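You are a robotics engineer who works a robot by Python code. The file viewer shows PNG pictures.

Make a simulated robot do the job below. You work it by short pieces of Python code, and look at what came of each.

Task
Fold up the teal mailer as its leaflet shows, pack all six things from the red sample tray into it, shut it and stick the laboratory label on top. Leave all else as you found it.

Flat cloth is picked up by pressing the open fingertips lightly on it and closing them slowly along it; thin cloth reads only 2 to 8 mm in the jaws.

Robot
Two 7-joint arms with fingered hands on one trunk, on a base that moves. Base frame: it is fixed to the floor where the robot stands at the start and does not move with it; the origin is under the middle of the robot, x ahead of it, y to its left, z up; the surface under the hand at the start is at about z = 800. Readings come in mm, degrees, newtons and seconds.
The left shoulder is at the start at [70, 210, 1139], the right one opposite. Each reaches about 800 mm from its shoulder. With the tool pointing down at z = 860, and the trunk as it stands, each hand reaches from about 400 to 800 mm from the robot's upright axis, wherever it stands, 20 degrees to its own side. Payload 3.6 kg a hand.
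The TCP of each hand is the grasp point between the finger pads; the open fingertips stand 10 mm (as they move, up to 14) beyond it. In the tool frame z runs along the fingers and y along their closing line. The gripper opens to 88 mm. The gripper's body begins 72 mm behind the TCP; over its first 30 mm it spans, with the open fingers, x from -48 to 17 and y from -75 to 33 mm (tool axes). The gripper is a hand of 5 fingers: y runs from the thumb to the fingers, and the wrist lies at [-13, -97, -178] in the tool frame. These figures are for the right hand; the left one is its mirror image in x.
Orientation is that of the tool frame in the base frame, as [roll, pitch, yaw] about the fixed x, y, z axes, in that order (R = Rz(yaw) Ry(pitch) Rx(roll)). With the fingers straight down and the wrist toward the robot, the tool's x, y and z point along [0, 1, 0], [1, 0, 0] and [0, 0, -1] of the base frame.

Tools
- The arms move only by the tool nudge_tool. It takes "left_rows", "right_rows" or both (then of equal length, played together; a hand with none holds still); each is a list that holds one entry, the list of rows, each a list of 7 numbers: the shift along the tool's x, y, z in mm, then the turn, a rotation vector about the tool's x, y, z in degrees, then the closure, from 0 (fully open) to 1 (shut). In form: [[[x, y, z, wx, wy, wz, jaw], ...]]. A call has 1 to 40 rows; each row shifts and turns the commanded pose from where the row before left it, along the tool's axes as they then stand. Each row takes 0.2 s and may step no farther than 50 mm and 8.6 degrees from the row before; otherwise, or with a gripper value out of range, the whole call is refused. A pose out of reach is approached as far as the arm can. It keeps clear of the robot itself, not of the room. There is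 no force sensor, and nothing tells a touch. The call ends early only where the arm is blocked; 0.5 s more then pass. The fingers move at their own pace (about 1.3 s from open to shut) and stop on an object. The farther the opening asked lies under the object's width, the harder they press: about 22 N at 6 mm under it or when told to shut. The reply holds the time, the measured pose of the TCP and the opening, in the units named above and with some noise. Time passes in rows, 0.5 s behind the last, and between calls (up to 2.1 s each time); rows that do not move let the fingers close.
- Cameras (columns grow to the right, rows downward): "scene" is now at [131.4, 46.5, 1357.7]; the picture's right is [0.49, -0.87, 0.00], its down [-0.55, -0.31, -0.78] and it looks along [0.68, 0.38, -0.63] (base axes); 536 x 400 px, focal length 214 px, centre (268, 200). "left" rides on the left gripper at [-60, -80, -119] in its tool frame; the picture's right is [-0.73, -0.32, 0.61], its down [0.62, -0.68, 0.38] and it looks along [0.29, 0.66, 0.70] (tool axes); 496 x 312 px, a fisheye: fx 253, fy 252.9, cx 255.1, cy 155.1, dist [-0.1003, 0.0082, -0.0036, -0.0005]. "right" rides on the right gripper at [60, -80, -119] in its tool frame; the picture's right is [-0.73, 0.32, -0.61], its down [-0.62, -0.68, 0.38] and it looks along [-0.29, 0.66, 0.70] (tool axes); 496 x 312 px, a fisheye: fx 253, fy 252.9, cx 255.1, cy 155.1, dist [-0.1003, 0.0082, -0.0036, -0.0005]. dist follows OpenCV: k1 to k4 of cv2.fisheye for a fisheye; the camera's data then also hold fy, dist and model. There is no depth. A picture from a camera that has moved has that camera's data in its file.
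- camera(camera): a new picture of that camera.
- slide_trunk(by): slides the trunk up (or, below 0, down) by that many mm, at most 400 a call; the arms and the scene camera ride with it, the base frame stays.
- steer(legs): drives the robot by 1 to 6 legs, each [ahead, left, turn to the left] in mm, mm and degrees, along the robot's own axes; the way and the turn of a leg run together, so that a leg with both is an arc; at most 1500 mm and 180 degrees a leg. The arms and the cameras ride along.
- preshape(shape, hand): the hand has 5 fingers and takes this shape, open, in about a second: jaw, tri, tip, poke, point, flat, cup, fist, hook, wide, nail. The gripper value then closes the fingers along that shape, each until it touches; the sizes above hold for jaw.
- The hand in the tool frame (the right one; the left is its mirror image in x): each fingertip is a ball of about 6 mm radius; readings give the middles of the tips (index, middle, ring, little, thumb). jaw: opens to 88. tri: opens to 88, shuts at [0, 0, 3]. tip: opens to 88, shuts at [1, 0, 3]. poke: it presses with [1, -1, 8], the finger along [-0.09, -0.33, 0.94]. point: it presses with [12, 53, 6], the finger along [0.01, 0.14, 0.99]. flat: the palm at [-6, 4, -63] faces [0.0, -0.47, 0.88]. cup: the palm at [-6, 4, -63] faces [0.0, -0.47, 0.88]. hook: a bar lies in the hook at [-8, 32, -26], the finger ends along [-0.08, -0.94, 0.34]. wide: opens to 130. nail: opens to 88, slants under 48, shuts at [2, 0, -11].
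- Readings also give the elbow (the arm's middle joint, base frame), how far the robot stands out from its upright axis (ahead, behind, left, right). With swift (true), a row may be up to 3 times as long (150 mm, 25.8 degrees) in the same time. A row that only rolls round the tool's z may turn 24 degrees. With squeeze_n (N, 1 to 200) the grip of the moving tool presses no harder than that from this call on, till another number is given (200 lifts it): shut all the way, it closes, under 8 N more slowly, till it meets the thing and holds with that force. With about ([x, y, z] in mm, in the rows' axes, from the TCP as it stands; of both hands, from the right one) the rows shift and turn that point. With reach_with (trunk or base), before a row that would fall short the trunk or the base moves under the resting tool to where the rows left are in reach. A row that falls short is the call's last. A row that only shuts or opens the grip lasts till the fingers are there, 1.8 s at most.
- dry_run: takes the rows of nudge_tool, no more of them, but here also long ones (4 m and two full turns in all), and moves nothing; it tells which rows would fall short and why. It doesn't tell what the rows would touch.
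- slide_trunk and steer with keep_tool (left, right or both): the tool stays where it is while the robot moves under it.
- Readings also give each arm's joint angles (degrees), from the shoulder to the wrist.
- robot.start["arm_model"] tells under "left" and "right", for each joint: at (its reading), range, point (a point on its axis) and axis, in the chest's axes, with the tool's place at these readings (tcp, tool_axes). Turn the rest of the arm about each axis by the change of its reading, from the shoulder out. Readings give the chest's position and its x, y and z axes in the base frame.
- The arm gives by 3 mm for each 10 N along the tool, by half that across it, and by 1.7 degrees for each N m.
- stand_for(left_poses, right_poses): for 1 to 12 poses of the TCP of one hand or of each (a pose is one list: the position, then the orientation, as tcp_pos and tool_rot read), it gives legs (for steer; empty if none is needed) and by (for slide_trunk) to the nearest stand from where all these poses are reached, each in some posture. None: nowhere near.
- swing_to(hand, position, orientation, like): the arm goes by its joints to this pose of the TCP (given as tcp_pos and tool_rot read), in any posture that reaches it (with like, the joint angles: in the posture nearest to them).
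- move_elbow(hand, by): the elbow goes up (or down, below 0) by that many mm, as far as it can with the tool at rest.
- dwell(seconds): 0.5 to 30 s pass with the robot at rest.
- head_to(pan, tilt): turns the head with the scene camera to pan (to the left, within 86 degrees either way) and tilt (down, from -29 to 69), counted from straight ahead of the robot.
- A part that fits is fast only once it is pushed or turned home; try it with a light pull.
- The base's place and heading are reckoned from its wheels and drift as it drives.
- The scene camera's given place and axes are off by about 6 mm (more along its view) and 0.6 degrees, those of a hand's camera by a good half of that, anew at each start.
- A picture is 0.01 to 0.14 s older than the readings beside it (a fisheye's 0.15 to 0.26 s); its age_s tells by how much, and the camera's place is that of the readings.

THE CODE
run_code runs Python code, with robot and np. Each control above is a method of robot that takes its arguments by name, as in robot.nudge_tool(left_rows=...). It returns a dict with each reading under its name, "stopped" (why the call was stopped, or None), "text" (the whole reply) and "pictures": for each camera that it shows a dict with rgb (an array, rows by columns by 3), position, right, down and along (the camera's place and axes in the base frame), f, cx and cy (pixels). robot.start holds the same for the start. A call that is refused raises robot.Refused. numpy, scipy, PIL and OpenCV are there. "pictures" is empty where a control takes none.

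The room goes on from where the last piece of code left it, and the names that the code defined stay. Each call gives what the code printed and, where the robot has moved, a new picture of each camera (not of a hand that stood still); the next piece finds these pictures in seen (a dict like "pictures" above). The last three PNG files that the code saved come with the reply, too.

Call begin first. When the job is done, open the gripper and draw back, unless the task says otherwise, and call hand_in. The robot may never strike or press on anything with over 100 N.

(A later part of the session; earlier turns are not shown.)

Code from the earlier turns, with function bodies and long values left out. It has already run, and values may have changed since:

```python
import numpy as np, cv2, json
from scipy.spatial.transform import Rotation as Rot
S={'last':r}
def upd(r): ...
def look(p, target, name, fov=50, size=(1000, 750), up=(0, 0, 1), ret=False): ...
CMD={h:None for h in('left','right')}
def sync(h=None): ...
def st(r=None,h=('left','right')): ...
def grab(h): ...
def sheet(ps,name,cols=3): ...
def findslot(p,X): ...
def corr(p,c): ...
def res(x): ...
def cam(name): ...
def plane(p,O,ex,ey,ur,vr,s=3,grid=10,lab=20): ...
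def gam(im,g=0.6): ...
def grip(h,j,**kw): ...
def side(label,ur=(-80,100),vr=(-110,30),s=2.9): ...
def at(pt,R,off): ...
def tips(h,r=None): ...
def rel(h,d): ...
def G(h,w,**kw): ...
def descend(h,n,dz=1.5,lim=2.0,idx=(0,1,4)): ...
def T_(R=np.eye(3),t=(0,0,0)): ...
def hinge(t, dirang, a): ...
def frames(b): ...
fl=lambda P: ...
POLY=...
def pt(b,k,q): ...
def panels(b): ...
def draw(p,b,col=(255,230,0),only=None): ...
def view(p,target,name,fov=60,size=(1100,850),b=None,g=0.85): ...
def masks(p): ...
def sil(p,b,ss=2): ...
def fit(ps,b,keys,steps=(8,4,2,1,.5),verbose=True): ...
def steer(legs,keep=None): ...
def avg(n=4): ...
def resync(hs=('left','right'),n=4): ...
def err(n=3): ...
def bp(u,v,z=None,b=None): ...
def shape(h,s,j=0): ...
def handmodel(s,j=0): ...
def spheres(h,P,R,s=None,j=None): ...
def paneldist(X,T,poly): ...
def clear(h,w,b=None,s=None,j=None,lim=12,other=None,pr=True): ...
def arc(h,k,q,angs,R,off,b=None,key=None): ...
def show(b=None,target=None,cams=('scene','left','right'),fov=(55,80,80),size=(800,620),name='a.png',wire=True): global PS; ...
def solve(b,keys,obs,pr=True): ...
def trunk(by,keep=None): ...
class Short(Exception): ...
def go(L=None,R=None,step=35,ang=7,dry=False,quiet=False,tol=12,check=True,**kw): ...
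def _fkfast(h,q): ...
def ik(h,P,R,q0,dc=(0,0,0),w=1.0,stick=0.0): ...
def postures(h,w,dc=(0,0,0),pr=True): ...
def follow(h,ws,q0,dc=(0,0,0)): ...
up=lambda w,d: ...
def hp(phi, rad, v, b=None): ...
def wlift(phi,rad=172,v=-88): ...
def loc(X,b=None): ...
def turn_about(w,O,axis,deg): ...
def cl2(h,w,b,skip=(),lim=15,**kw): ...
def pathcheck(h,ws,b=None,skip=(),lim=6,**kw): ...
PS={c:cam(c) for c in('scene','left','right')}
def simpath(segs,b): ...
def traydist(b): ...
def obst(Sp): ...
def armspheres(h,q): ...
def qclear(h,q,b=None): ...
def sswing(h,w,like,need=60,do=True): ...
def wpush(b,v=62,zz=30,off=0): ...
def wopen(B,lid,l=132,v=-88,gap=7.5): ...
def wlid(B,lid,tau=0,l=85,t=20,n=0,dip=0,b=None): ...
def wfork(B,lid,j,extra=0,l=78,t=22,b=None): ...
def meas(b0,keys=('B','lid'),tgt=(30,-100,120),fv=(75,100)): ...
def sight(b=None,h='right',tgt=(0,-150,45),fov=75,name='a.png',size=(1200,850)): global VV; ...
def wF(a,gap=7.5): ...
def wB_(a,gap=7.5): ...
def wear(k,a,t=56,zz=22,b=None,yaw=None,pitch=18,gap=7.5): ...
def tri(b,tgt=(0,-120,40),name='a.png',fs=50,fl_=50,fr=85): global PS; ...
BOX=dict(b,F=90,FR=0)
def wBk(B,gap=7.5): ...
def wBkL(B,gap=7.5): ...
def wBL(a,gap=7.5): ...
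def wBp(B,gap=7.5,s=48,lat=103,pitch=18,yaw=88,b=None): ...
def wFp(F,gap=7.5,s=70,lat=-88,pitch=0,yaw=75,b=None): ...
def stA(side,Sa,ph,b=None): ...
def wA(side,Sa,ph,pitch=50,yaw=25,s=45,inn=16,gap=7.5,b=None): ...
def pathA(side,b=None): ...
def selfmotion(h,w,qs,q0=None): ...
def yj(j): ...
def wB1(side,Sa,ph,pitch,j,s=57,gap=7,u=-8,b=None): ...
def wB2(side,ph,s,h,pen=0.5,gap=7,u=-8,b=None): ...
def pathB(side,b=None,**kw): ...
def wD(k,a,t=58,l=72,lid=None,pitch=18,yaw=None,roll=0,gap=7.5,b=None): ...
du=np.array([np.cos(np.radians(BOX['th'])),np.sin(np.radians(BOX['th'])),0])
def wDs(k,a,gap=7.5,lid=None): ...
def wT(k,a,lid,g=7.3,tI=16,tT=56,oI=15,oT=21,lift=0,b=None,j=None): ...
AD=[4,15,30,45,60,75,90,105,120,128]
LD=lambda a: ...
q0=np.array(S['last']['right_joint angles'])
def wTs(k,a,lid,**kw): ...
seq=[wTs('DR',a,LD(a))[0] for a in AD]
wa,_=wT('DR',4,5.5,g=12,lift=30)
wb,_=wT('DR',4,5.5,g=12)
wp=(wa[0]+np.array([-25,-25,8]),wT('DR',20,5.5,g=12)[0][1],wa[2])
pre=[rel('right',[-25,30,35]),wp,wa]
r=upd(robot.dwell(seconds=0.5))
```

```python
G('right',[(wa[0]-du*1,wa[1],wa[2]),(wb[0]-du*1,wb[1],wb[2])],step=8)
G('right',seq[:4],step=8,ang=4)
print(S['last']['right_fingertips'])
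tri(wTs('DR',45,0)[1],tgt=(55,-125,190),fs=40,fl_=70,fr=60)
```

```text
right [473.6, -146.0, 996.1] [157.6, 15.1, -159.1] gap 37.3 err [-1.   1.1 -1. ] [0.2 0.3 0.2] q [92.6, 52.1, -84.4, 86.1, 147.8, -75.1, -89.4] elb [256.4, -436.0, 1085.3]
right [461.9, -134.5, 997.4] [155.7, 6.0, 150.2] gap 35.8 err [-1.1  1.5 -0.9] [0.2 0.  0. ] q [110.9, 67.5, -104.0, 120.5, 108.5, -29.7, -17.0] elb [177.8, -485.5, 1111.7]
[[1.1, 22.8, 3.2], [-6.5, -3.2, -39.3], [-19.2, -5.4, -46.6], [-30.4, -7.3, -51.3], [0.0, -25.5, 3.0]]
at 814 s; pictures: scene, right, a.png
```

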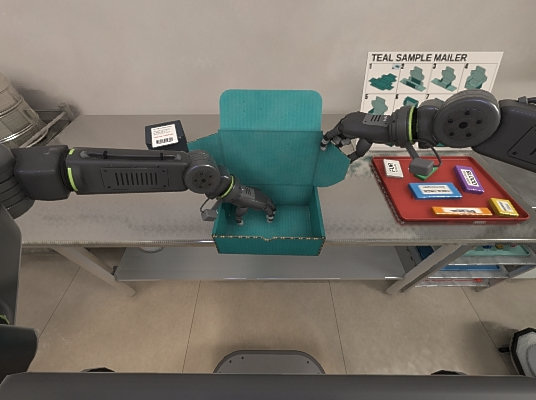

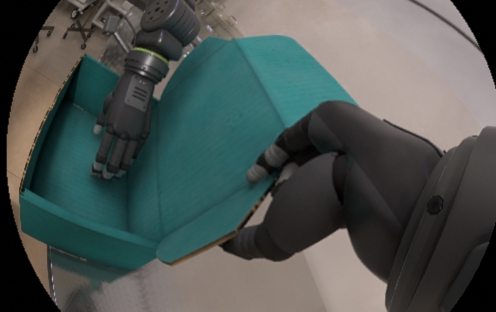

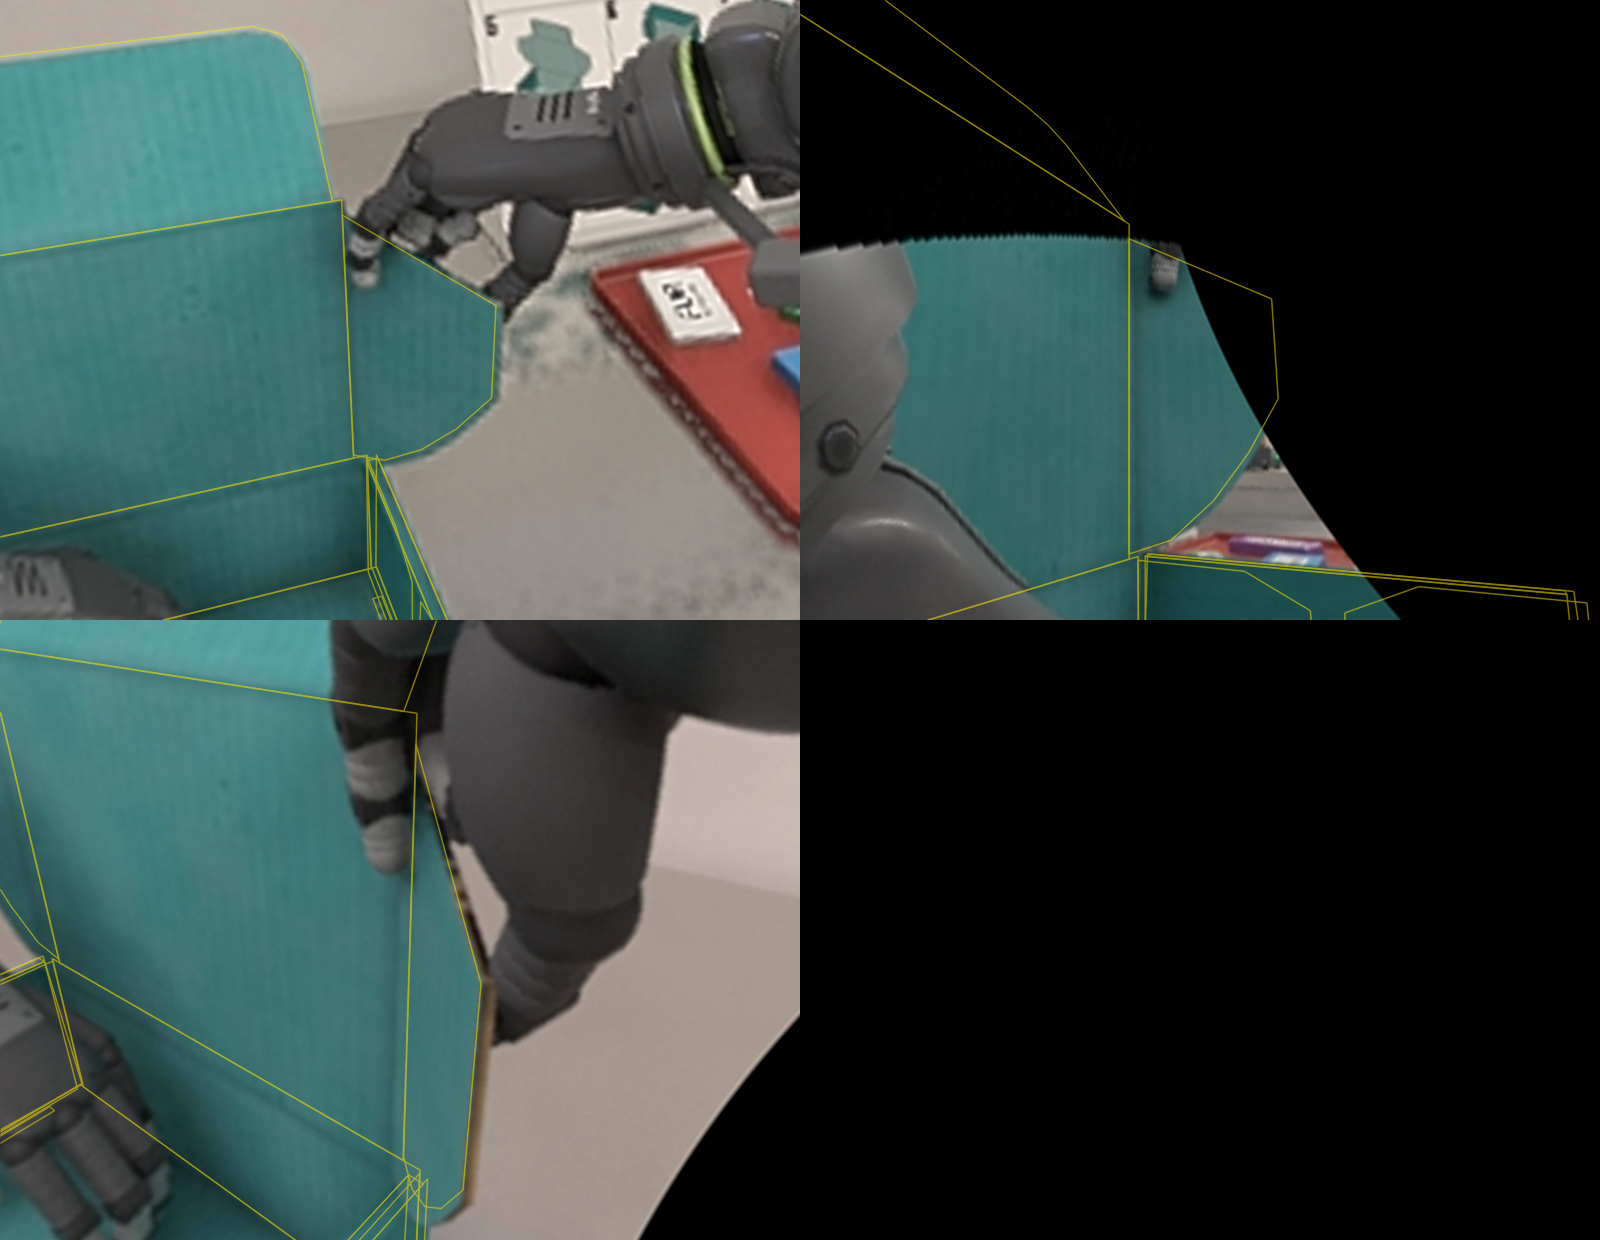

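```python
G('right',seq[4:8],step=8,ang=4)
print(S['last']['right_fingertips']); st(None,['left'])
tri(wTs('DR',105,0)[1],tgt=(45,-100,190),fs=40,fl_=70,fr=70)
```

```text
right [451.8, -96.8, 997.5] [157.0, 7.8, 91.0] gap 36.6 err [-0.7  2.6 -0.6] [0.1 0.1 0.5] q [129.8, 34.8, -117.1, 135.6, 50.4, -80.1, 102.2] elb [256.8, -364.3, 1227.8]
[[1.1, 22.8, 3.2], [-6.5, -3.2, -39.3], [-19.2, -5.4, -46.6], [-30.4, -7.3, -51.3], [0.4, -24.9, 2.0]]
left [420.9, 36.1, 811.7] [179.5, -0.4, 9.3] gap 59.8 err [ 0.2 -1.3  2.8] [-0.4 -0.5 -0.1] q [94.3, 40.7, -109.9, 111.1, 96.7, -36.2, -16.4] elb [295.1, 387.3, 1078.4]
at 817 s; pictures: scene, right, a.png
```

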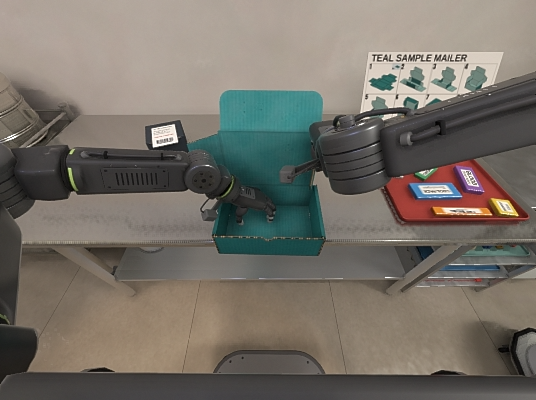

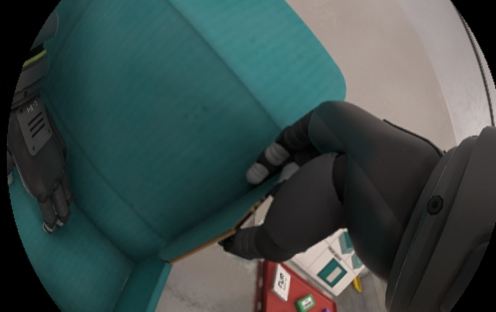

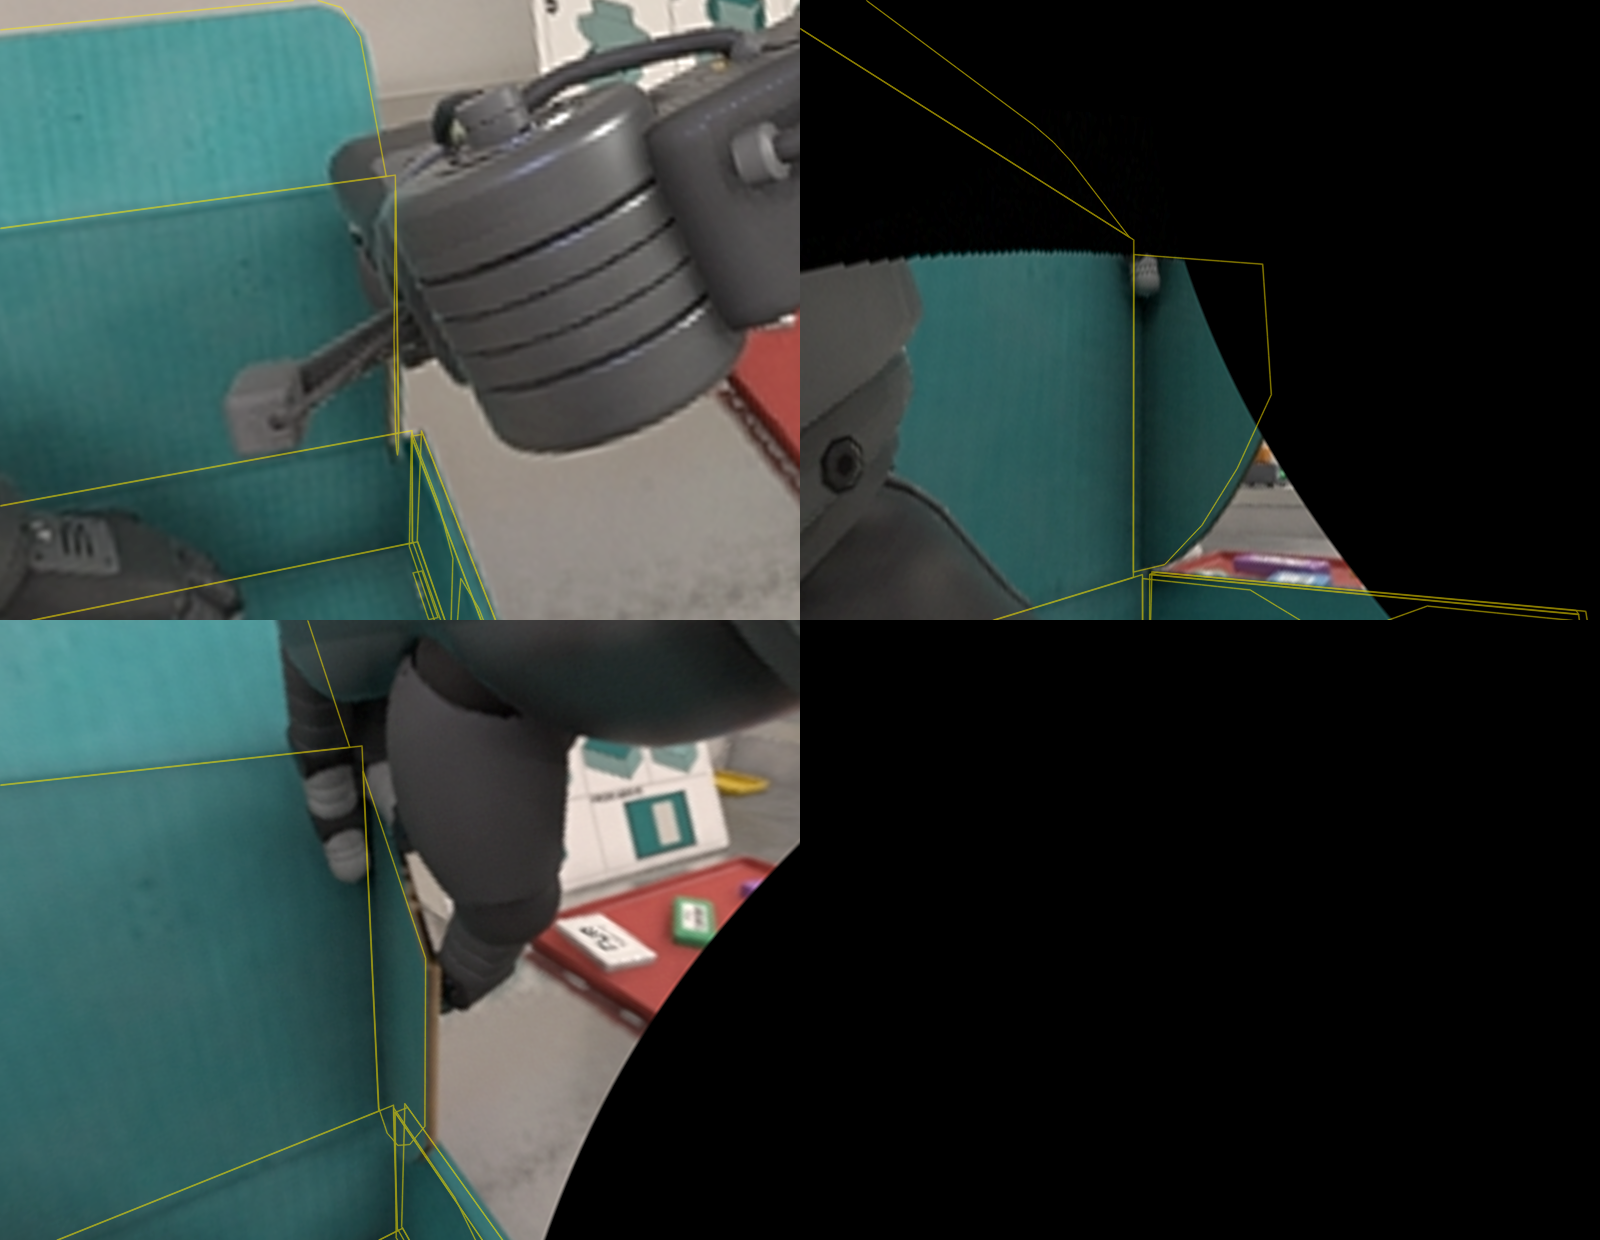

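```python
G('right',[wTs('DR',a,0)[0] for a in (115,123)],step=8,ang=4)
r=upd(robot.dwell(seconds=1.0)); pa=cam('right')
G('right',[wTs('DR',a,0)[0] for a in (110,97)]+[wTs('DR',86,0,g=12)[0]],step=8,ang=5)
r=upd(robot.dwell(seconds=0.5))
tri(dict(BOX,DR=86,lid=0),tgt=(45,-100,190),fs=40,fl_=70,fr=70)
view(pa,pt(BOX,'base',(45,-100,190)),'b.png',fov=70,size=(800,620),b=dict(BOX,DR=121,lid=0));
```

```text
right [454.5, -86.9, 995.8] [156.9, 8.8, 73.0] gap 33.4 err [-1.4  0.3 -1.5] [-0.1  0.2  0.3] q [141.3, 13.7, -127.1, 126.6, 68.8, -81.0, 120.4] elb [244.7, -263.5, 1292.9]
right [452.6, -110.5, 997.3] [158.5, 10.9, 118.9] gap 35.9 err [-0.2  1.6 -1.4] [0.1 0.2 0. ] q [134.4, 51.1, -125.0, 136.6, 46.4, -48.7, 73.2] elb [205.1, -438.0, 1204.4]
at 823 s; pictures: scene, right, a.png, b.png
```

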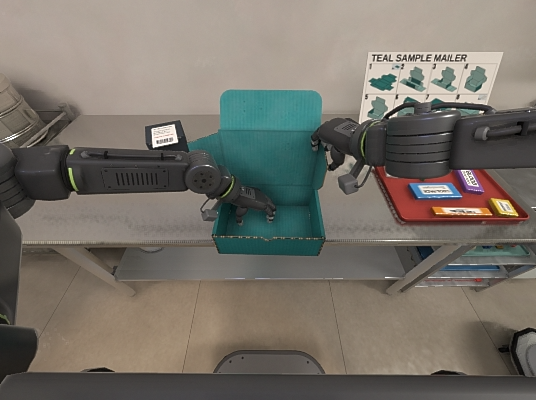

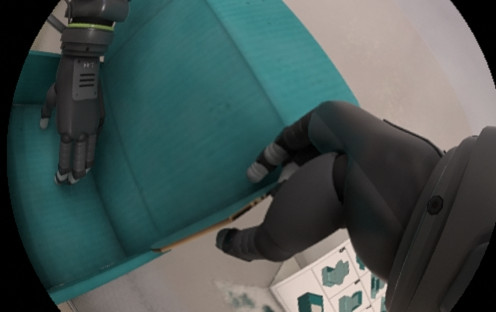

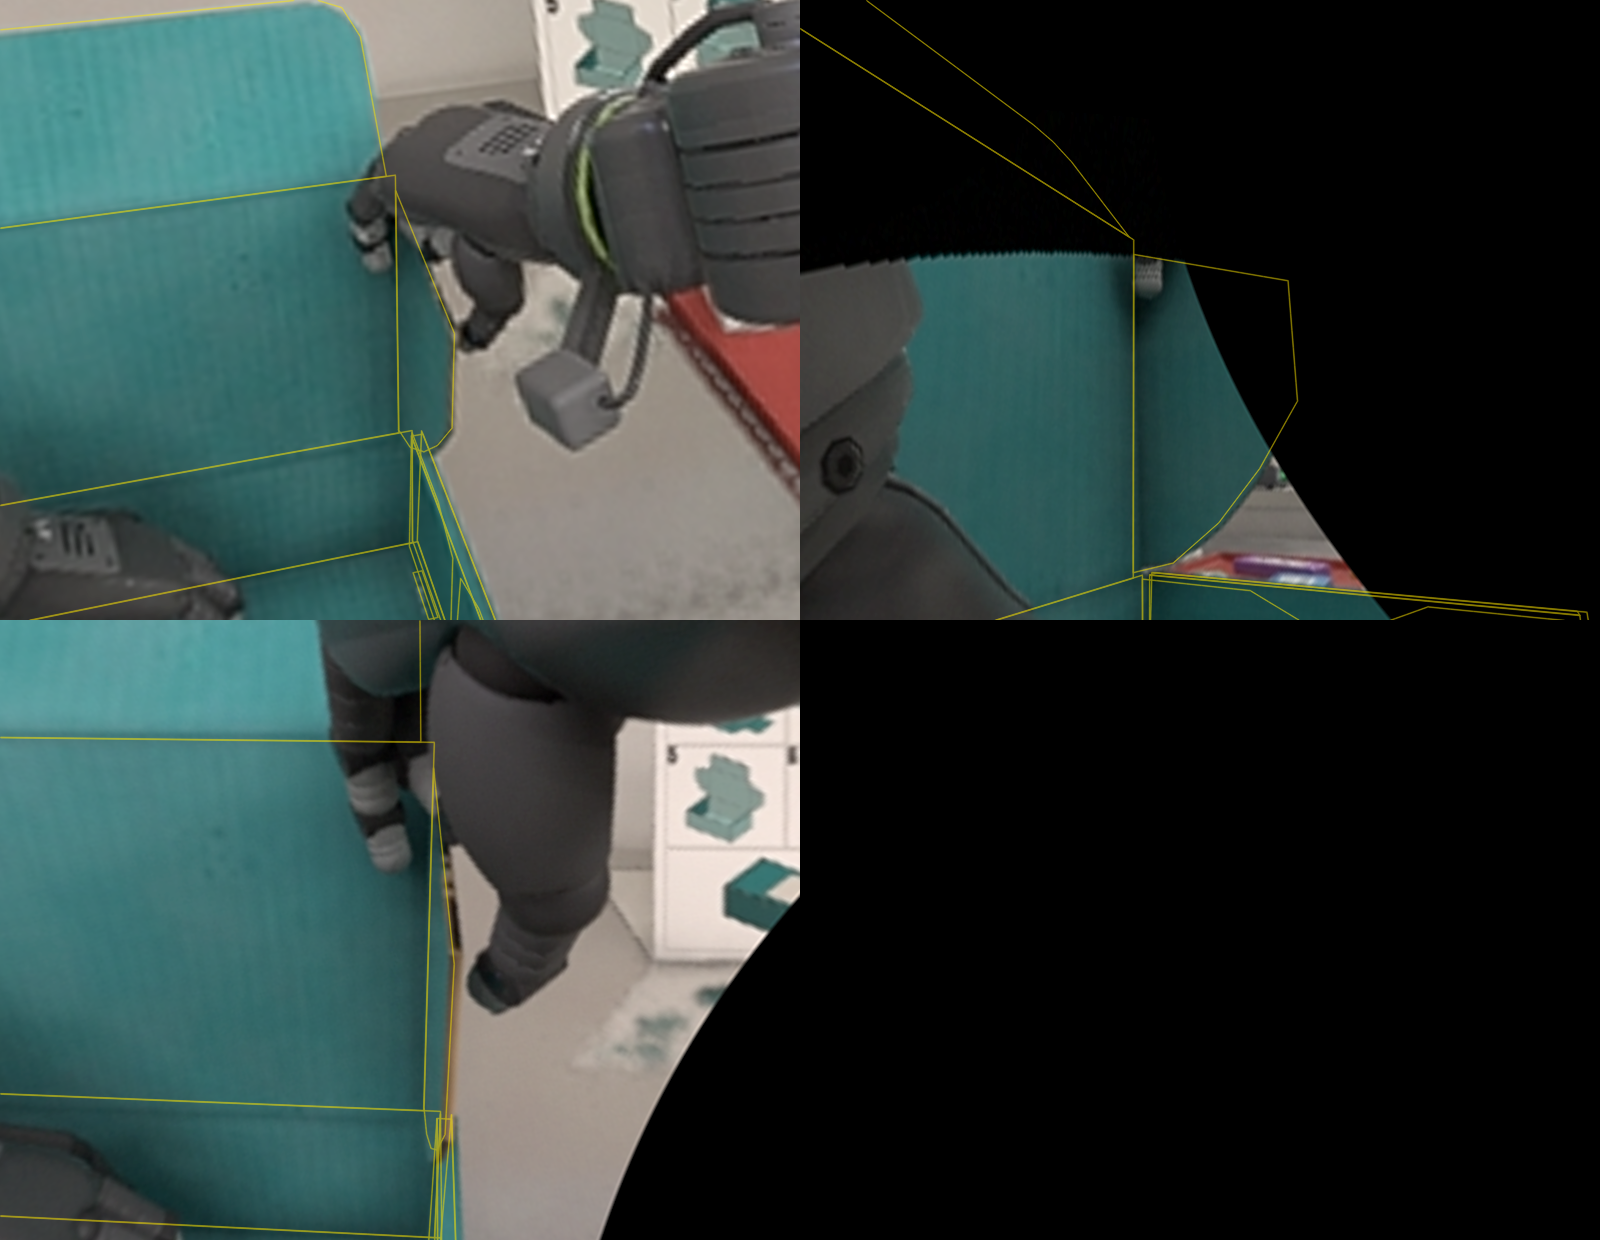

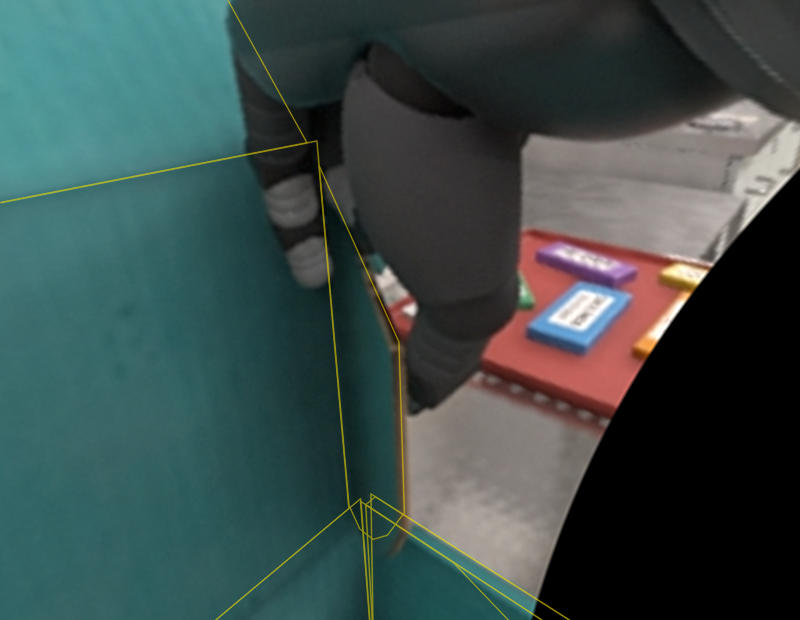

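```python
BOX.update(DR=86,lid=0.5)
w=wTs('DR',86,0,g=12,lift=40)[0]
G('right',[w],step=12)
_hm=handmodel
def handmodel(s,j=0):
    C=_hm(s,j)
    if s=='tip':
        C=[(n,([p[0]]+[(0.5+(2 if i==0 else 0),a[1],a[2]) for i,a in enumerate(p[1:])]) if n=='f0' else p,r) for n,p,r in C]
    return C
def wK(a,lid,g=7.3,oI=14,oT=26,lift=0,b=None,sg=-1):
    b=dict(b or BOX,lid=lid,T=a); sI=np.interp(a,[30,90],[18,28]); sT=np.interp(a,[30,90],[58,65])
    I=pt(b,'T',(sI,sg*(104-oI),g)); Tm=pt(b,'T',(sT,sg*(102-oT),-g)); F=frames(b)['T']
    y=I-Tm; d=np.linalg.norm(y); y/=d; z=np.cross(F[:3,2],y); z*=np.sign(z@(-sg*F[:3,1])); z/=np.linalg.norm(z)
    R=np.stack([np.cross(y,z),y,z],1)
    return ((I+Tm)/2-R@np.array([0,0,2.6+lift]),R,1-(d/2-6.0)/43.5),b
AT=[-35,-20,0,20,40,60,75,90]
for lid in (0,):
  for a in AT:
    w,bb=wK(a,lid); print(a,w[0].round(),'j %.2f'%w[2],cl2('right',w,bb,lim=9,j=w[2]))
q0=np.array(S['last']['right_joint angles'])
for lid,dc in ((0,(0,0,0)),(15,(0,0,0)),(0,(0,0,100)),(0,(50,0,50))):
    print('lid',lid,dc)
    ps=postures('right',wK(-35,lid)[0],dc,pr=False)
    for m0,q,pts in ps[:3]:
        o=[]; qs=q.round()
        for a in AT:
            w,bb=wK(a,lid); q,e,m,pts=ik('right',w[0],w[1],q,dc,stick=0.02); o.append('%d/%d'%(e,m))
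        print('  ',qs,o,q.round())
```

```text
right [436.6, -111.6, 1034.5] [158.5, 10.9, 118.9] gap 36.0 err [ 0.2  1.4 -0.7] [0.1 0.2 0. ] q [140.9, 52.6, -122.7, 137.7, 56.9, -49.7, 68.2] elb [183.2, -442.4, 1218.0]
-35 [ 515.  -88. 1064.] j 0.62 [(-0.4, 'T', 'f0'), (-0.4, 'T', 'th'), (4.3, 'T', 'curl1')]
-20 [ 506.  -88. 1069.] j 0.62 [(-0.4, 'T', 'f0'), (-0.4, 'T', 'th'), (4.3, 'T', 'curl1')]
0 [ 493.  -88. 1072.] j 0.62 [(-0.4, 'T', 'f0'), (-0.4, 'T', 'th'), (4.3, 'T', 'curl1')]
20 [ 480.  -88. 1070.] j 0.62 [(-0.4, 'T', 'f0'), (-0.4, 'T', 'th'), (4.3, 'T', 'curl1')]
40 [ 467.  -87. 1065.] j 0.63 [(-0.4, 'T', 'f0'), (-0.4, 'T', 'th'), (4.3, 'T', 'curl1')]
60 [ 455.  -87. 1056.] j 0.64 [(-0.4, 'T', 'f0'), (-0.4, 'T', 'th'), (4.3, 'T', 'curl1')]
75 [ 448.  -87. 1046.] j 0.65 [(-0.4, 'T', 'f0'), (-0.4, 'T', 'th'), (2.9, 'DR', 'curl2'), (4.2, 'T', 'curl1'), (4.5, 'DR', 'curl3')]
90 [ 444.  -87. 1035.] j 0.65 [(-3.7, 'DR', 'curl2'), (-2.4, 'DR', 'curl3'), (-0.4, 'T', 'f0'), (-0.4, 'T', 'th'), (0.2, 'DR', 'curl1')]
lid 0 (0, 0, 0)
lid 15 (0, 0, 0)
lid 0 (0, 0, 100)
lid 0 (50, 0, 50)
at 825 s; pictures: scene, right
```

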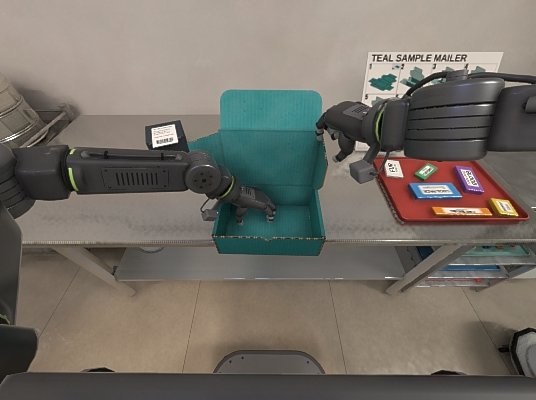

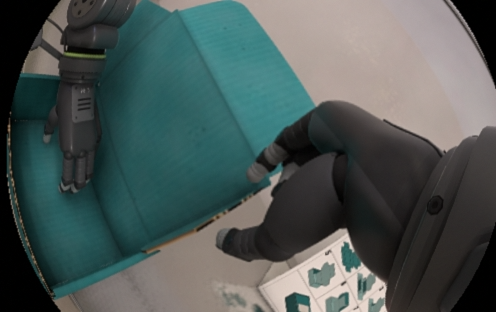

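```python
def wK2(a,lid,g=7.3,oI=16,oT=16,lift=0,b=None,sg=-1,sT=14,sI=56):
    b=dict(b or BOX,lid=lid,T=a)
    I=pt(b,'T',(sI,sg*(102-oI),-g)); Tm=pt(b,'T',(sT,sg*(104-oT),g)); F=frames(b)['T']
    y=I-Tm; d=np.linalg.norm(y); y/=d; z=np.cross(F[:3,2],y); z*=np.sign(z@(-sg*F[:3,1])); z/=np.linalg.norm(z)
    R=np.stack([np.cross(y,z),y,z],1)
    return ((I+Tm)/2-R@np.array([0,0,2.6+lift]),R,1-(d/2-6.0)/43.5),b
def best(h,w,dc):
    ps=postures(h,w,dc,pr=False); return (round(ps[0][0]),ps[0][1].round()) if ps else (None,None)
for nm,f in (('v1',wK),('v2',wK2)):
  for dc in ((0,0,0),(0,0,200)):
    print(nm,dc,[(a,best('right',f(a,5)[0],dc)[0]) for a in (-35,0,30,60,90)])
print(robot.start['text'][:1500] if 'text' in robot.start else '')
```

```text
v1 (0, 0, 0) [(-35, None), (0, 6), (30, 22), (60, 8), (90, None)]
v1 (0, 0, 200) [(-35, None), (0, 20), (30, 21), (60, 13), (90, 18)]
v2 (0, 0, 0) [(-35, 36), (0, 39), (30, 20), (60, 3), (90, None)]
v2 (0, 0, 200) [(-35, 38), (0, 15), (30, None), (60, None), (90, None)]
t: 0.0
left_tcp_pos: [337.0, 468.1, 1043.3]
left_tool_rot: [-180.0, 0.2, 90.0]
left_finger_gap: 87.8
left_shape: jaw
left_fingertips: [[-4.5, 49.4, 1.9], [8.8, 50.2, 2.5], [23.0, 49.8, -0.8], [36.3, 47.7, -15.6], [0.0, -50.4, 1.1]]
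left_joint angles: [-60.6, 64.5, 88.1, 125.2, 87.6, -80.9, 9.9]
left_elbow: [-22.4, 499.1, 1087.1]
right_tcp_pos: [554.6, 60.6, 1098.6]
right_tool_rot: [-179.9, 0.0, 90.0]
right_finger_gap: 87.8
right_shape: jaw
right_fingertips: [[4.9, 48.5, 2.0], [-8.3, 50.1, 2.7], [-22.7, 49.8, 0.0], [-36.1, 47.6, -16.8], [0.1, -49.4, 1.8]]
right_joint angles: [114.6, 8.6, -96.2, 84.3, -101.6, 80.8, -102.7]
right_elbow: [349.7, -227.5, 1265.2]
trunk travel left (down, up): [-675.0, 265.0]
robot x, y, heading: [1.0, -3.8, 0.2]
stands out: [618.0, 267.0, 559.0, 286.0]
chest position: [2.2, 2.3, 1140.1]
chest axes: [[1.0, 0.0, -0.0019], [0.0, 1.0, -0.0018], [0.0019, 0.0018, 1.0]]
head pan, tilt: [29.2, 38.9]
at 825 s; pictures: none, as the robot has not moved
```

```python
def wKs(a,lid,**kw): return wK2(a,lid,oI=np.interp(a,[0,60],[20,27]),oT=np.interp(a,[0,60],[17,13]),sT=np.interp(a,[40,90],[15,20]),sI=np.interp(a,[40,90],[56,60]),**kw)
AT=[-35,-20,-5,10,25,40,55,70,82,92]
for lend in (-10,-18,-26):
  for dc in ((0,0,0),(0,0,-60),(50,0,-30)):
    LT=lambda a:np.interp(a,[-35,-5,55],[0.5,0.5,lend])
    m0,q=best('right',wKs(-35,0.5)[0],dc); qs=q.copy(); o=[]
    for a in AT:
        w,bb=wKs(a,LT(a)); q,e,m,pts=ik('right',w[0],w[1],q,dc,stick=0.02); o.append('%d/%d'%(e,m))
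    print(lend,dc,qs,o,q.round())
LT=lambda a:np.interp(a,[-35,-5,55],[0.5,0.5,-18])
for a in AT:
    w,bb=wKs(a,LT(a)); print(a,w[0].round(),'j %.2f'%w[2],cl2('right',w,bb,lim=7,j=w[2]),{k:round(v) for k,v in obst(spheres('right',w[0],w[1])[0]).items() if v<90})
```

```text
-10 (0, 0, 0) [ 77.  59. -83. 104.  39.  24. 104.] ['0/39', '0/41', '0/42', '0/36', '0/32', '0/28', '0/26', '0/23', '0/19', '0/17'] [ 62.  50. -59.  91.  -7.  64.  28.]
-10 (0, 0, -60) [ 89.  59. -88. 105.  41.  21. 110.] ['0/39', '0/40', '0/42', '0/40', '0/35', '0/31', '0/29', '0/25', '0/22', '0/19'] [ 69.  50. -59.  92.  -6.  62.  35.]
-10 (50, 0, -30) [ 77.  66. -79. 117.  46.  17. 100.] ['0/26', '0/28', '0/30', '0/34', '0/36', '0/35', '0/34', '0/30', '0/27', '0/24'] [ 60.  57. -56. 106.  -5.  57.  31.]
-18 (0, 0, 0) [ 77.  59. -83. 104.  39.  24. 104.] ['0/39', '0/41', '0/42', '0/36', '0/32', '0/28', '0/26', '0/23', '0/19', '0/16'] [ 63.  47. -60.  86.  -6.  64.  35.]
-18 (0, 0, -60) [ 89.  59. -88. 105.  41.  21. 110.] ['0/39', '0/40', '0/42', '0/40', '0/35', '0/31', '0/29', '0/25', '0/22', '0/19'] [ 71.  48. -60.  87.  -5.  62.  42.]
-18 (50, 0, -30) [ 77.  66. -79. 117.  46.  17. 100.] ['0/26', '0/28', '0/30', '0/35', '0/38', '0/36', '0/34', '0/30', '0/27', '0/24'] [ 62.  55. -57. 101.  -4.  57.  38.]
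-26 (0, 0, 0) [ 77.  59. -83. 104.  39.  24. 104.] ['0/39', '0/41', '0/42', '0/37', '0/32', '0/28', '0/26', '0/22', '0/18', '0/15'] [ 65.  44. -61.  80.  -5.  65.  42.]
-26 (0, 0, -60) [ 89.  59. -88. 105.  41.  21. 110.] ['0/39', '0/40', '0/42', '0/40', '0/36', '0/31', '0/28', '0/25', '0/21', '0/18'] [ 72.  45. -62.  82.  -4.  63.  48.]
-26 (50, 0, -30) [ 77.  66. -79. 117.  46.  17. 100.] ['0/26', '0/28', '0/30', '0/36', '0/40', '0/36', '0/34', '0/30', '0/27', '0/24'] [ 63.  53. -59.  96.  -3.  57.  44.]
-35 [ 512.  -90. 1062.] j 0.63 [(-0.4, 'T', 'f0'), (-0.4, 'T', 'th')] {}
-20 [ 503.  -90. 1066.] j 0.63 [(-0.4, 'T', 'f0'), (-0.4, 'T', 'th')] {}
-5 [ 494.  -90. 1068.] j 0.63 [(-0.4, 'T', 'f0'), (-0.4, 'T', 'th')] {}
10 [ 500.  -89. 1068.] j 0.63 [(-0.4, 'T', 'f0'), (-0.4, 'T', 'th')] {}
25 [ 505.  -89. 1065.] j 0.63 [(-0.4, 'T', 'f0'), (-0.4, 'T', 'th'), (6.6, 'T', 'curl1')] {}
40 [ 511.  -89. 1061.] j 0.62 [(-0.4, 'T', 'f0'), (-0.4, 'T', 'th'), (6.1, 'T', 'curl1')] {}
55 [ 516.  -89. 1055.] j 0.61 [(-0.4, 'T', 'f0'), (-0.4, 'T', 'th'), (5.5, 'T', 'curl1')] {}
70 [ 507.  -88. 1049.] j 0.61 [(-0.4, 'T', 'f0'), (-0.4, 'T', 'th'), (5.3, 'T', 'curl1'), (5.9, 'DR', 'th')] {}
82 [ 502.  -88. 1043.] j 0.61 [(-0.4, 'T', 'f0'), (-0.4, 'T', 'th'), (1.8, 'DR', 'th'), (5.3, 'T', 'curl1')] {}
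92 [ 498.  -88. 1037.] j 0.62 [(-2.1, 'DR', 'th'), (-0.4, 'T', 'f0'), (-0.4, 'T', 'th'), (5.3, 'T', 'curl1')] {}
at 825 s; pictures: none, as the robot has not moved
```

```python
wa=wKs(-35,0.5,g=12,lift=36)[0]; wb=wKs(-35,0.5,g=12)[0]
wp=(wa[0]+np.array([-15,-60,0]),wa[1],wa[2])
pre=[rel('right',[-10,-60,20]),wp,wa]
seq=[wKs(a,LT(a))[0] for a in AT]
pathcheck('right',pre,lim=15)
go(R=pre+[wb]+seq,dry=True)
G('right',pre,step=25,ang=6)
r=upd(robot.dwell(seconds=0.5)); print(r['right_fingertips'])
tri(BOX,tgt=(100,-105,260),fs=40,fl_=70,fr=60)
```

```text
right path 28 steps; worst [((12.4, 'T', 'f0'), 27)]
42 rows: ['every row is in reach']
right [511.7, -123.2, 1064.3] [103.7, -66.5, 170.3] gap 35.1 err [-1.7  2.5 -0.9] [0.2 0.2 0. ] q [48.8, 57.0, -42.8, 106.2, 147.3, -21.7, -2.4] elb [192.9, -461.1, 963.2]
[[0.2, 23.3, 4.4], [-6.5, -3.2, -39.3], [-19.2, -5.4, -46.6], [-30.4, -7.3, -51.3], [-0.9, -25.0, 3.2]]
at 830 s; pictures: scene, right, a.png
```

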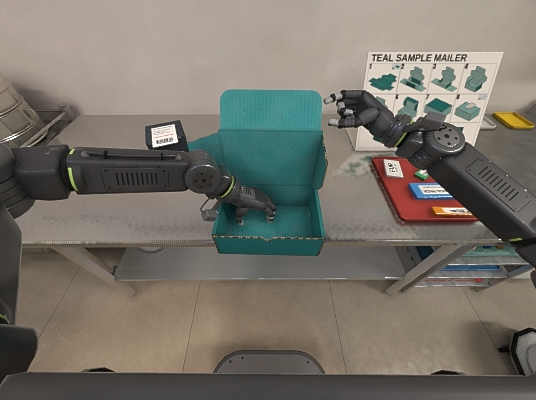

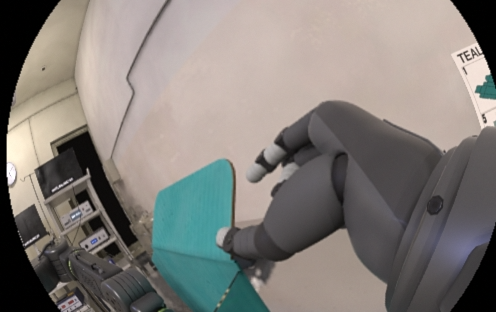

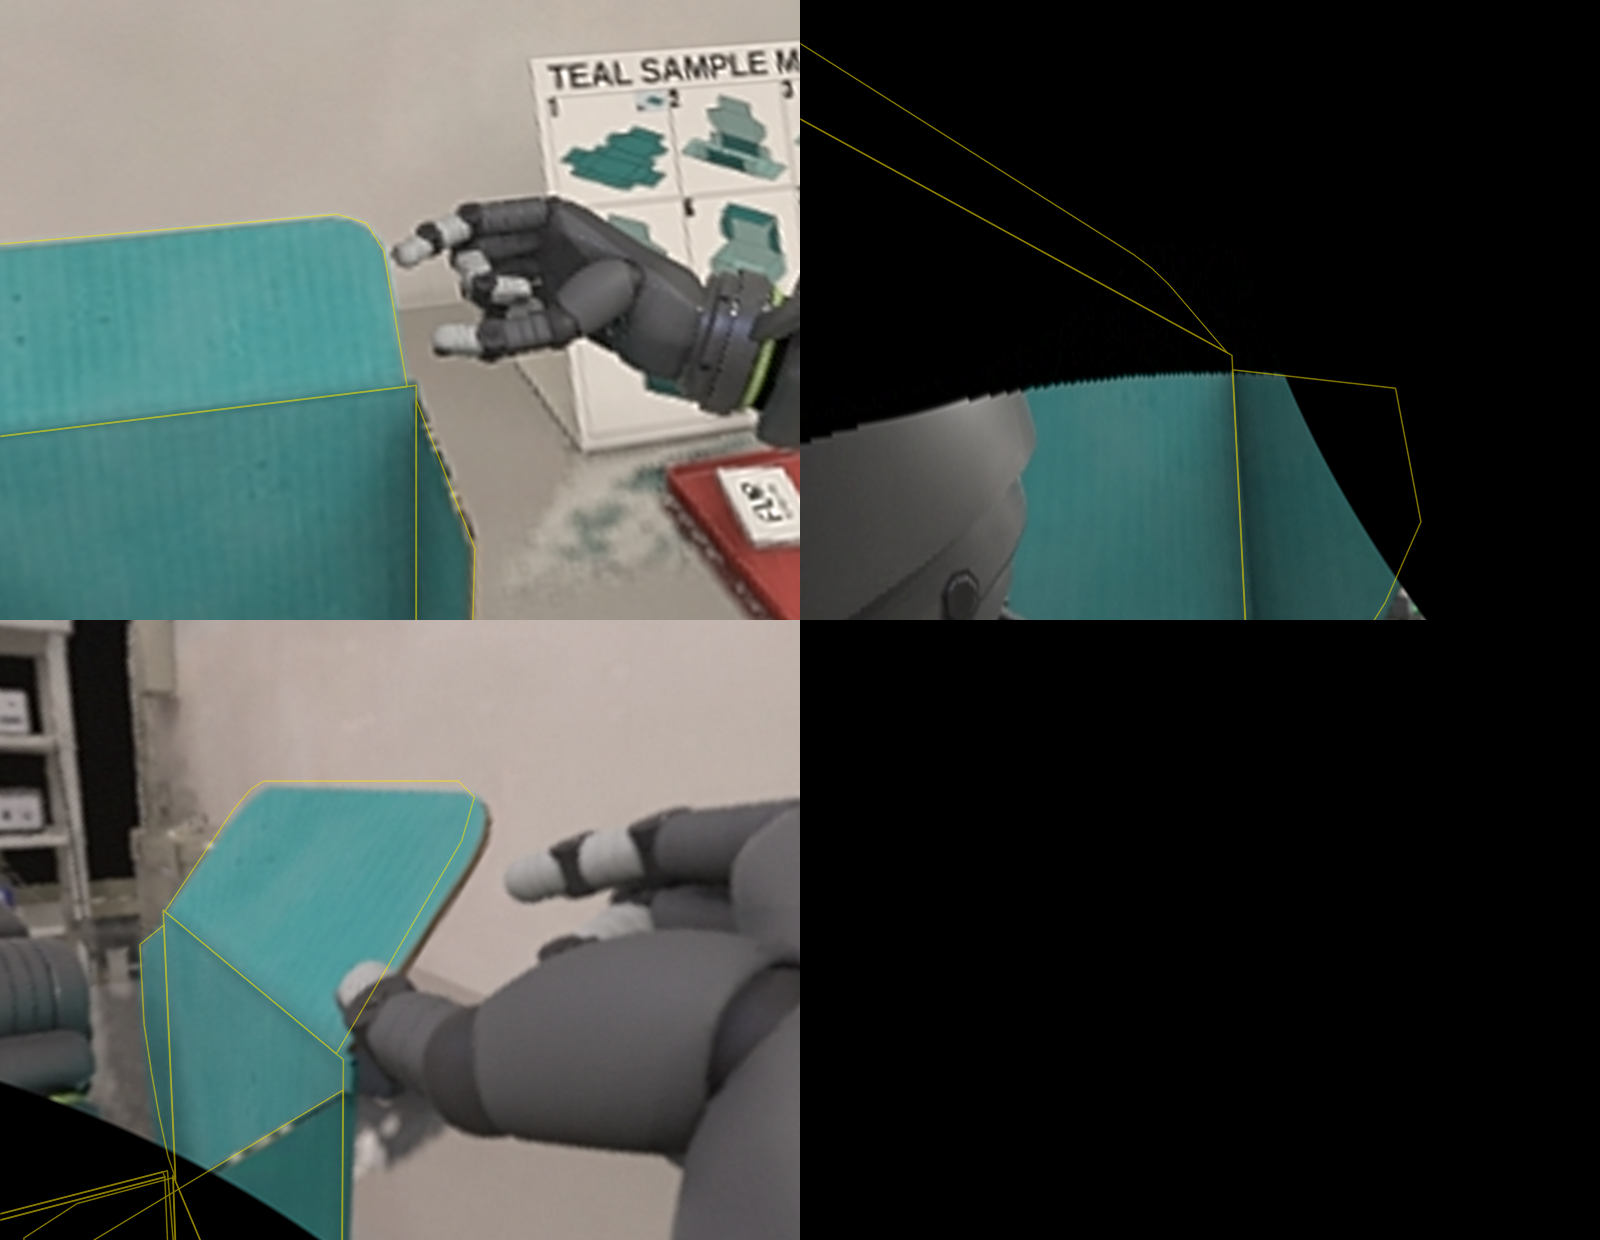

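```python
T=pt(BOX,'base',(100,-105,260))
vs=look(PS['scene'],T,None,fov=40,size=(800,620)); vr=look(PS['right'],T,None,fov=60,size=(800,620))
b=solve(BOX,['lid','T'],[(vr,'lid',(148.5,-108),(354,1064-620)),(vr,'T',(60,-102),(482,848-620)),(vr,'T',(78,84),(268,786-620)),(vr,'T',(78,-84),(472,793-620)),(vr,'lid',(148.5,108),(165,910-620)),(vs,'lid',(148.5,-108),(418,381))])
l0,T0=b['lid'],b['T']
wa=wKs(T0,l0,g=12,lift=36)[0]; wb=wKs(T0,l0,g=12)[0]
G('right',[wa,wb],step=8)
LT=lambda a:np.interp(a,[-35,-5,55],[l0,l0,-18])
seq=[wKs(a,LT(a))[0] for a in AT]
G('right',seq[:4],step=8,ang=4)
tri(wKs(10,LT(10))[1],tgt=(90,-100,260),fs=40,fl_=70,fr=60)
```

```text
{'lid': -0.3, 'T': -37.3} res [-2.7 -6.4 -5.3  0.   6.4  0.3  2.3 -2.4  2.2 -0.5 -3.4  1.6]
right [513.2, -88.8, 1060.9] [104.9, -69.4, 169.2] gap 35.1 err [-2.1  1.2  0.5] [0.2 0.  0. ] q [53.2, 54.4, -49.3, 107.9, 138.6, -16.1, 7.8] elb [209.8, -451.8, 968.5]
right [499.9, -88.0, 1066.6] [99.6, -16.0, 175.4] gap 28.1 err [-1.9  1.4 -1.2] [ 0.2  0.2 -0.1] q [36.8, 27.9, -16.4, 95.4, 137.6, -49.9, -51.1] elb [229.0, -352.1, 863.5]
at 835 s; pictures: scene, right, a.png
```

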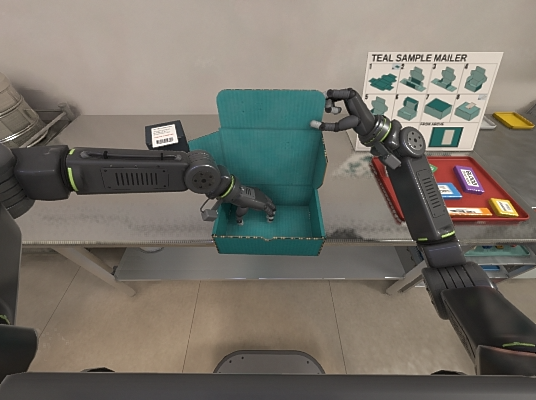

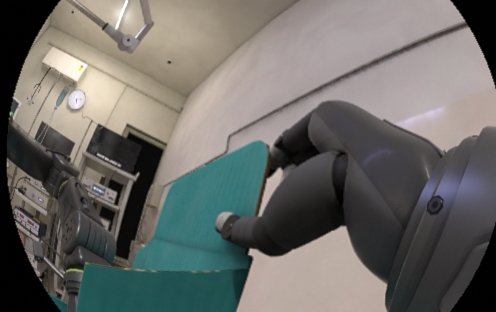

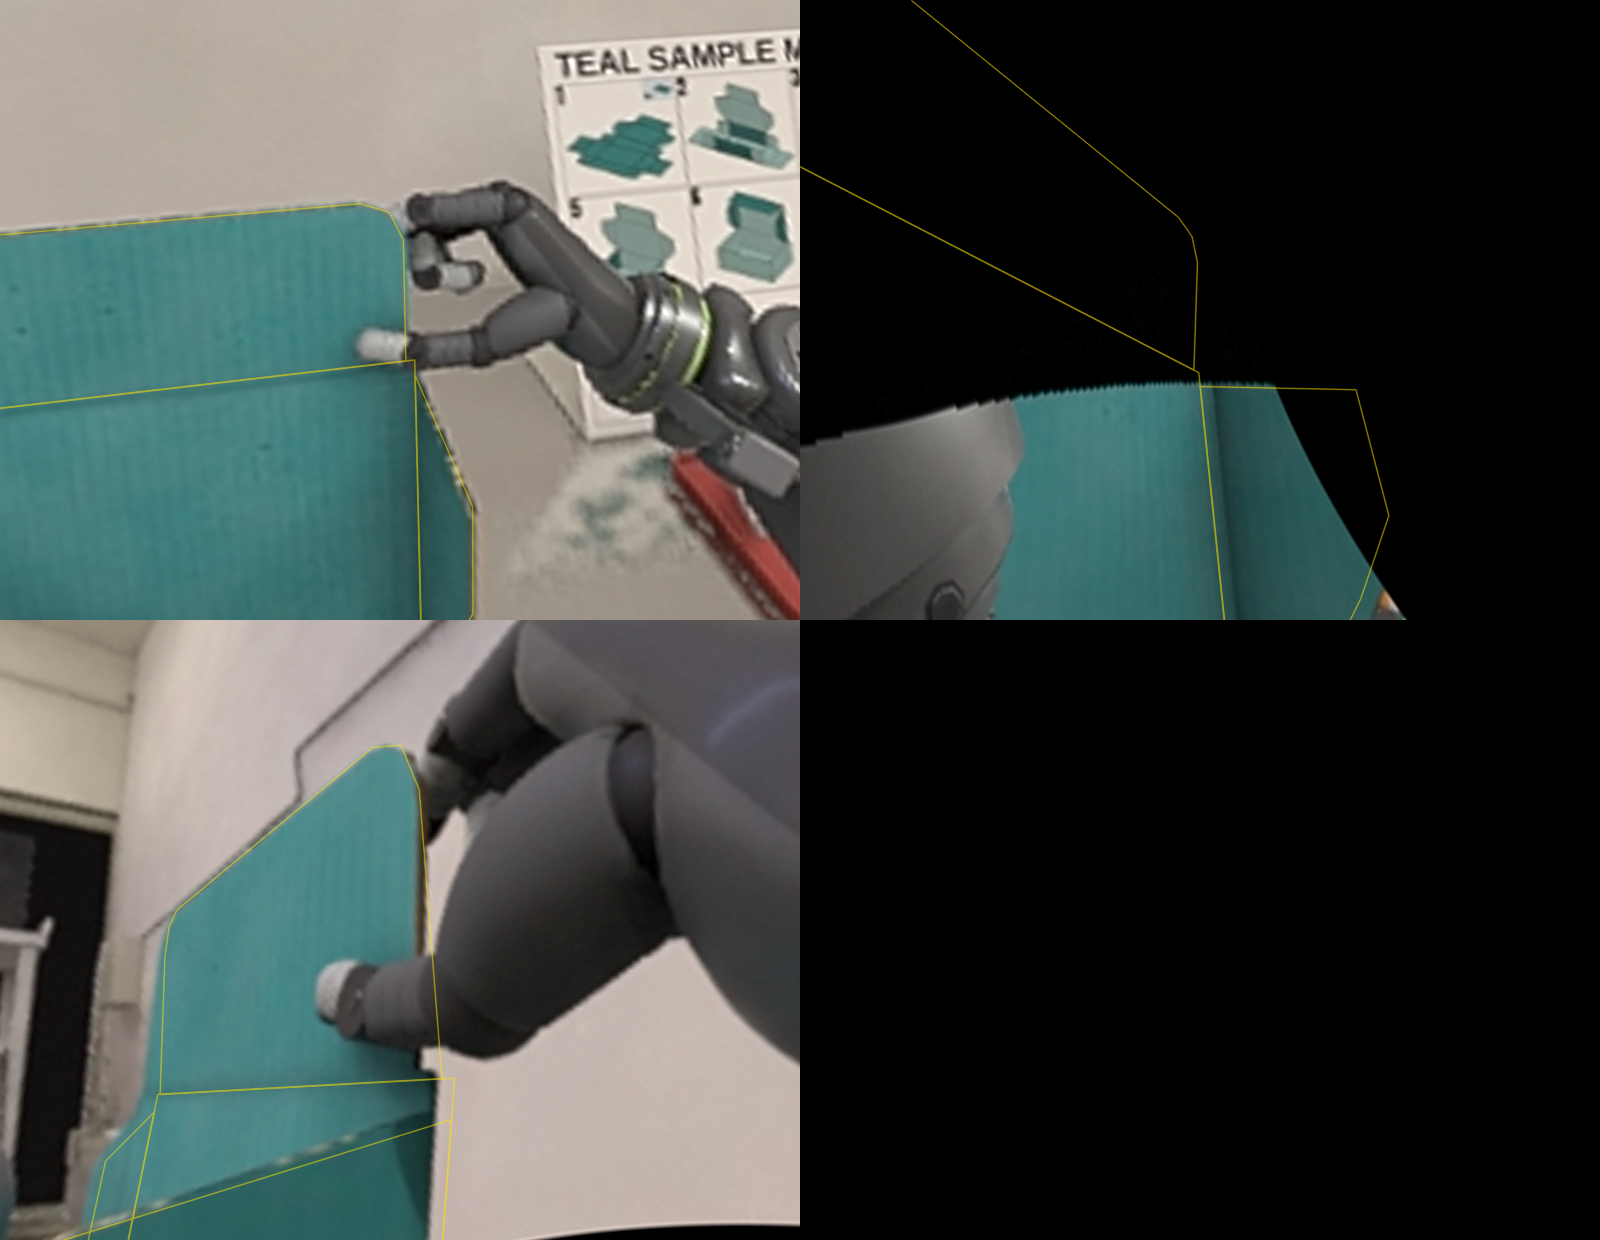

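```python
def armclear(h):
    r=S['last']; C=np.array(r['chest axes']).T; c=np.array(r['chest position']); pts=_fkfast(h,np.array(r[h+'_joint angles']))[2]@C.T+c
    Sp=np.array([[*(pts[3]+(pts[5]-pts[3])*t),58 if t<0.3 else 48] for t in np.linspace(0,1,12)])
    o=obst(Sp); F=frames(BOX); o['box']=min((paneldist(Sp[:,:3],F[k],POLY[k])-Sp[:,3]).min() for k in ('F','SR','SL','DR','DL'))
    return {k:round(v) for k,v in o.items() if v<200}
print(armclear('right'))
for w in seq[4:7]:
    G('right',[w],step=8,ang=4); c=armclear('right'); print(c)
    if min(c.values())<35: break
tri(wKs(55,LT(55))[1],tgt=(100,-100,250),fs=40,fl_=70,fr=60)
```

```text
{'tray': 79, 'table': 67, 'box': 122}
right [505.0, -88.3, 1064.7] [102.5, -5.2, 174.7] gap 31.1 err [-1.5  0.8 -0.5] [0.3 0.4 0.3] q [39.5, 26.0, -15.3, 91.3, 135.7, -57.2, -59.9] elb [240.3, -341.8, 869.5]
{'leaflet': 191, 'tray': 78, 'table': 65, 'box': 127}
right [510.2, -87.9, 1059.2] [104.9, 5.9, 173.5] gap 34.9 err [-1.1  0.9 -1.3] [0.4 0.4 0.2] q [41.5, 24.5, -14.3, 88.4, 133.4, -63.1, -69.3] elb [250.9, -333.8, 876.4]
{'leaflet': 181, 'tray': 75, 'table': 66, 'box': 130}
right [514.5, -88.5, 1054.7] [107.0, 16.9, 172.4] gap 29.8 err [-1.1  0.  -0.2] [0.4 0.4 0.5] q [43.3, 24.4, -14.5, 86.4, 132.1, -67.2, -79.3] elb [254.5, -333.2, 882.1]
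{'leaflet': 172, 'tray': 73, 'table': 66, 'box': 132}
at 839 s; pictures: scene, right, a.png
```

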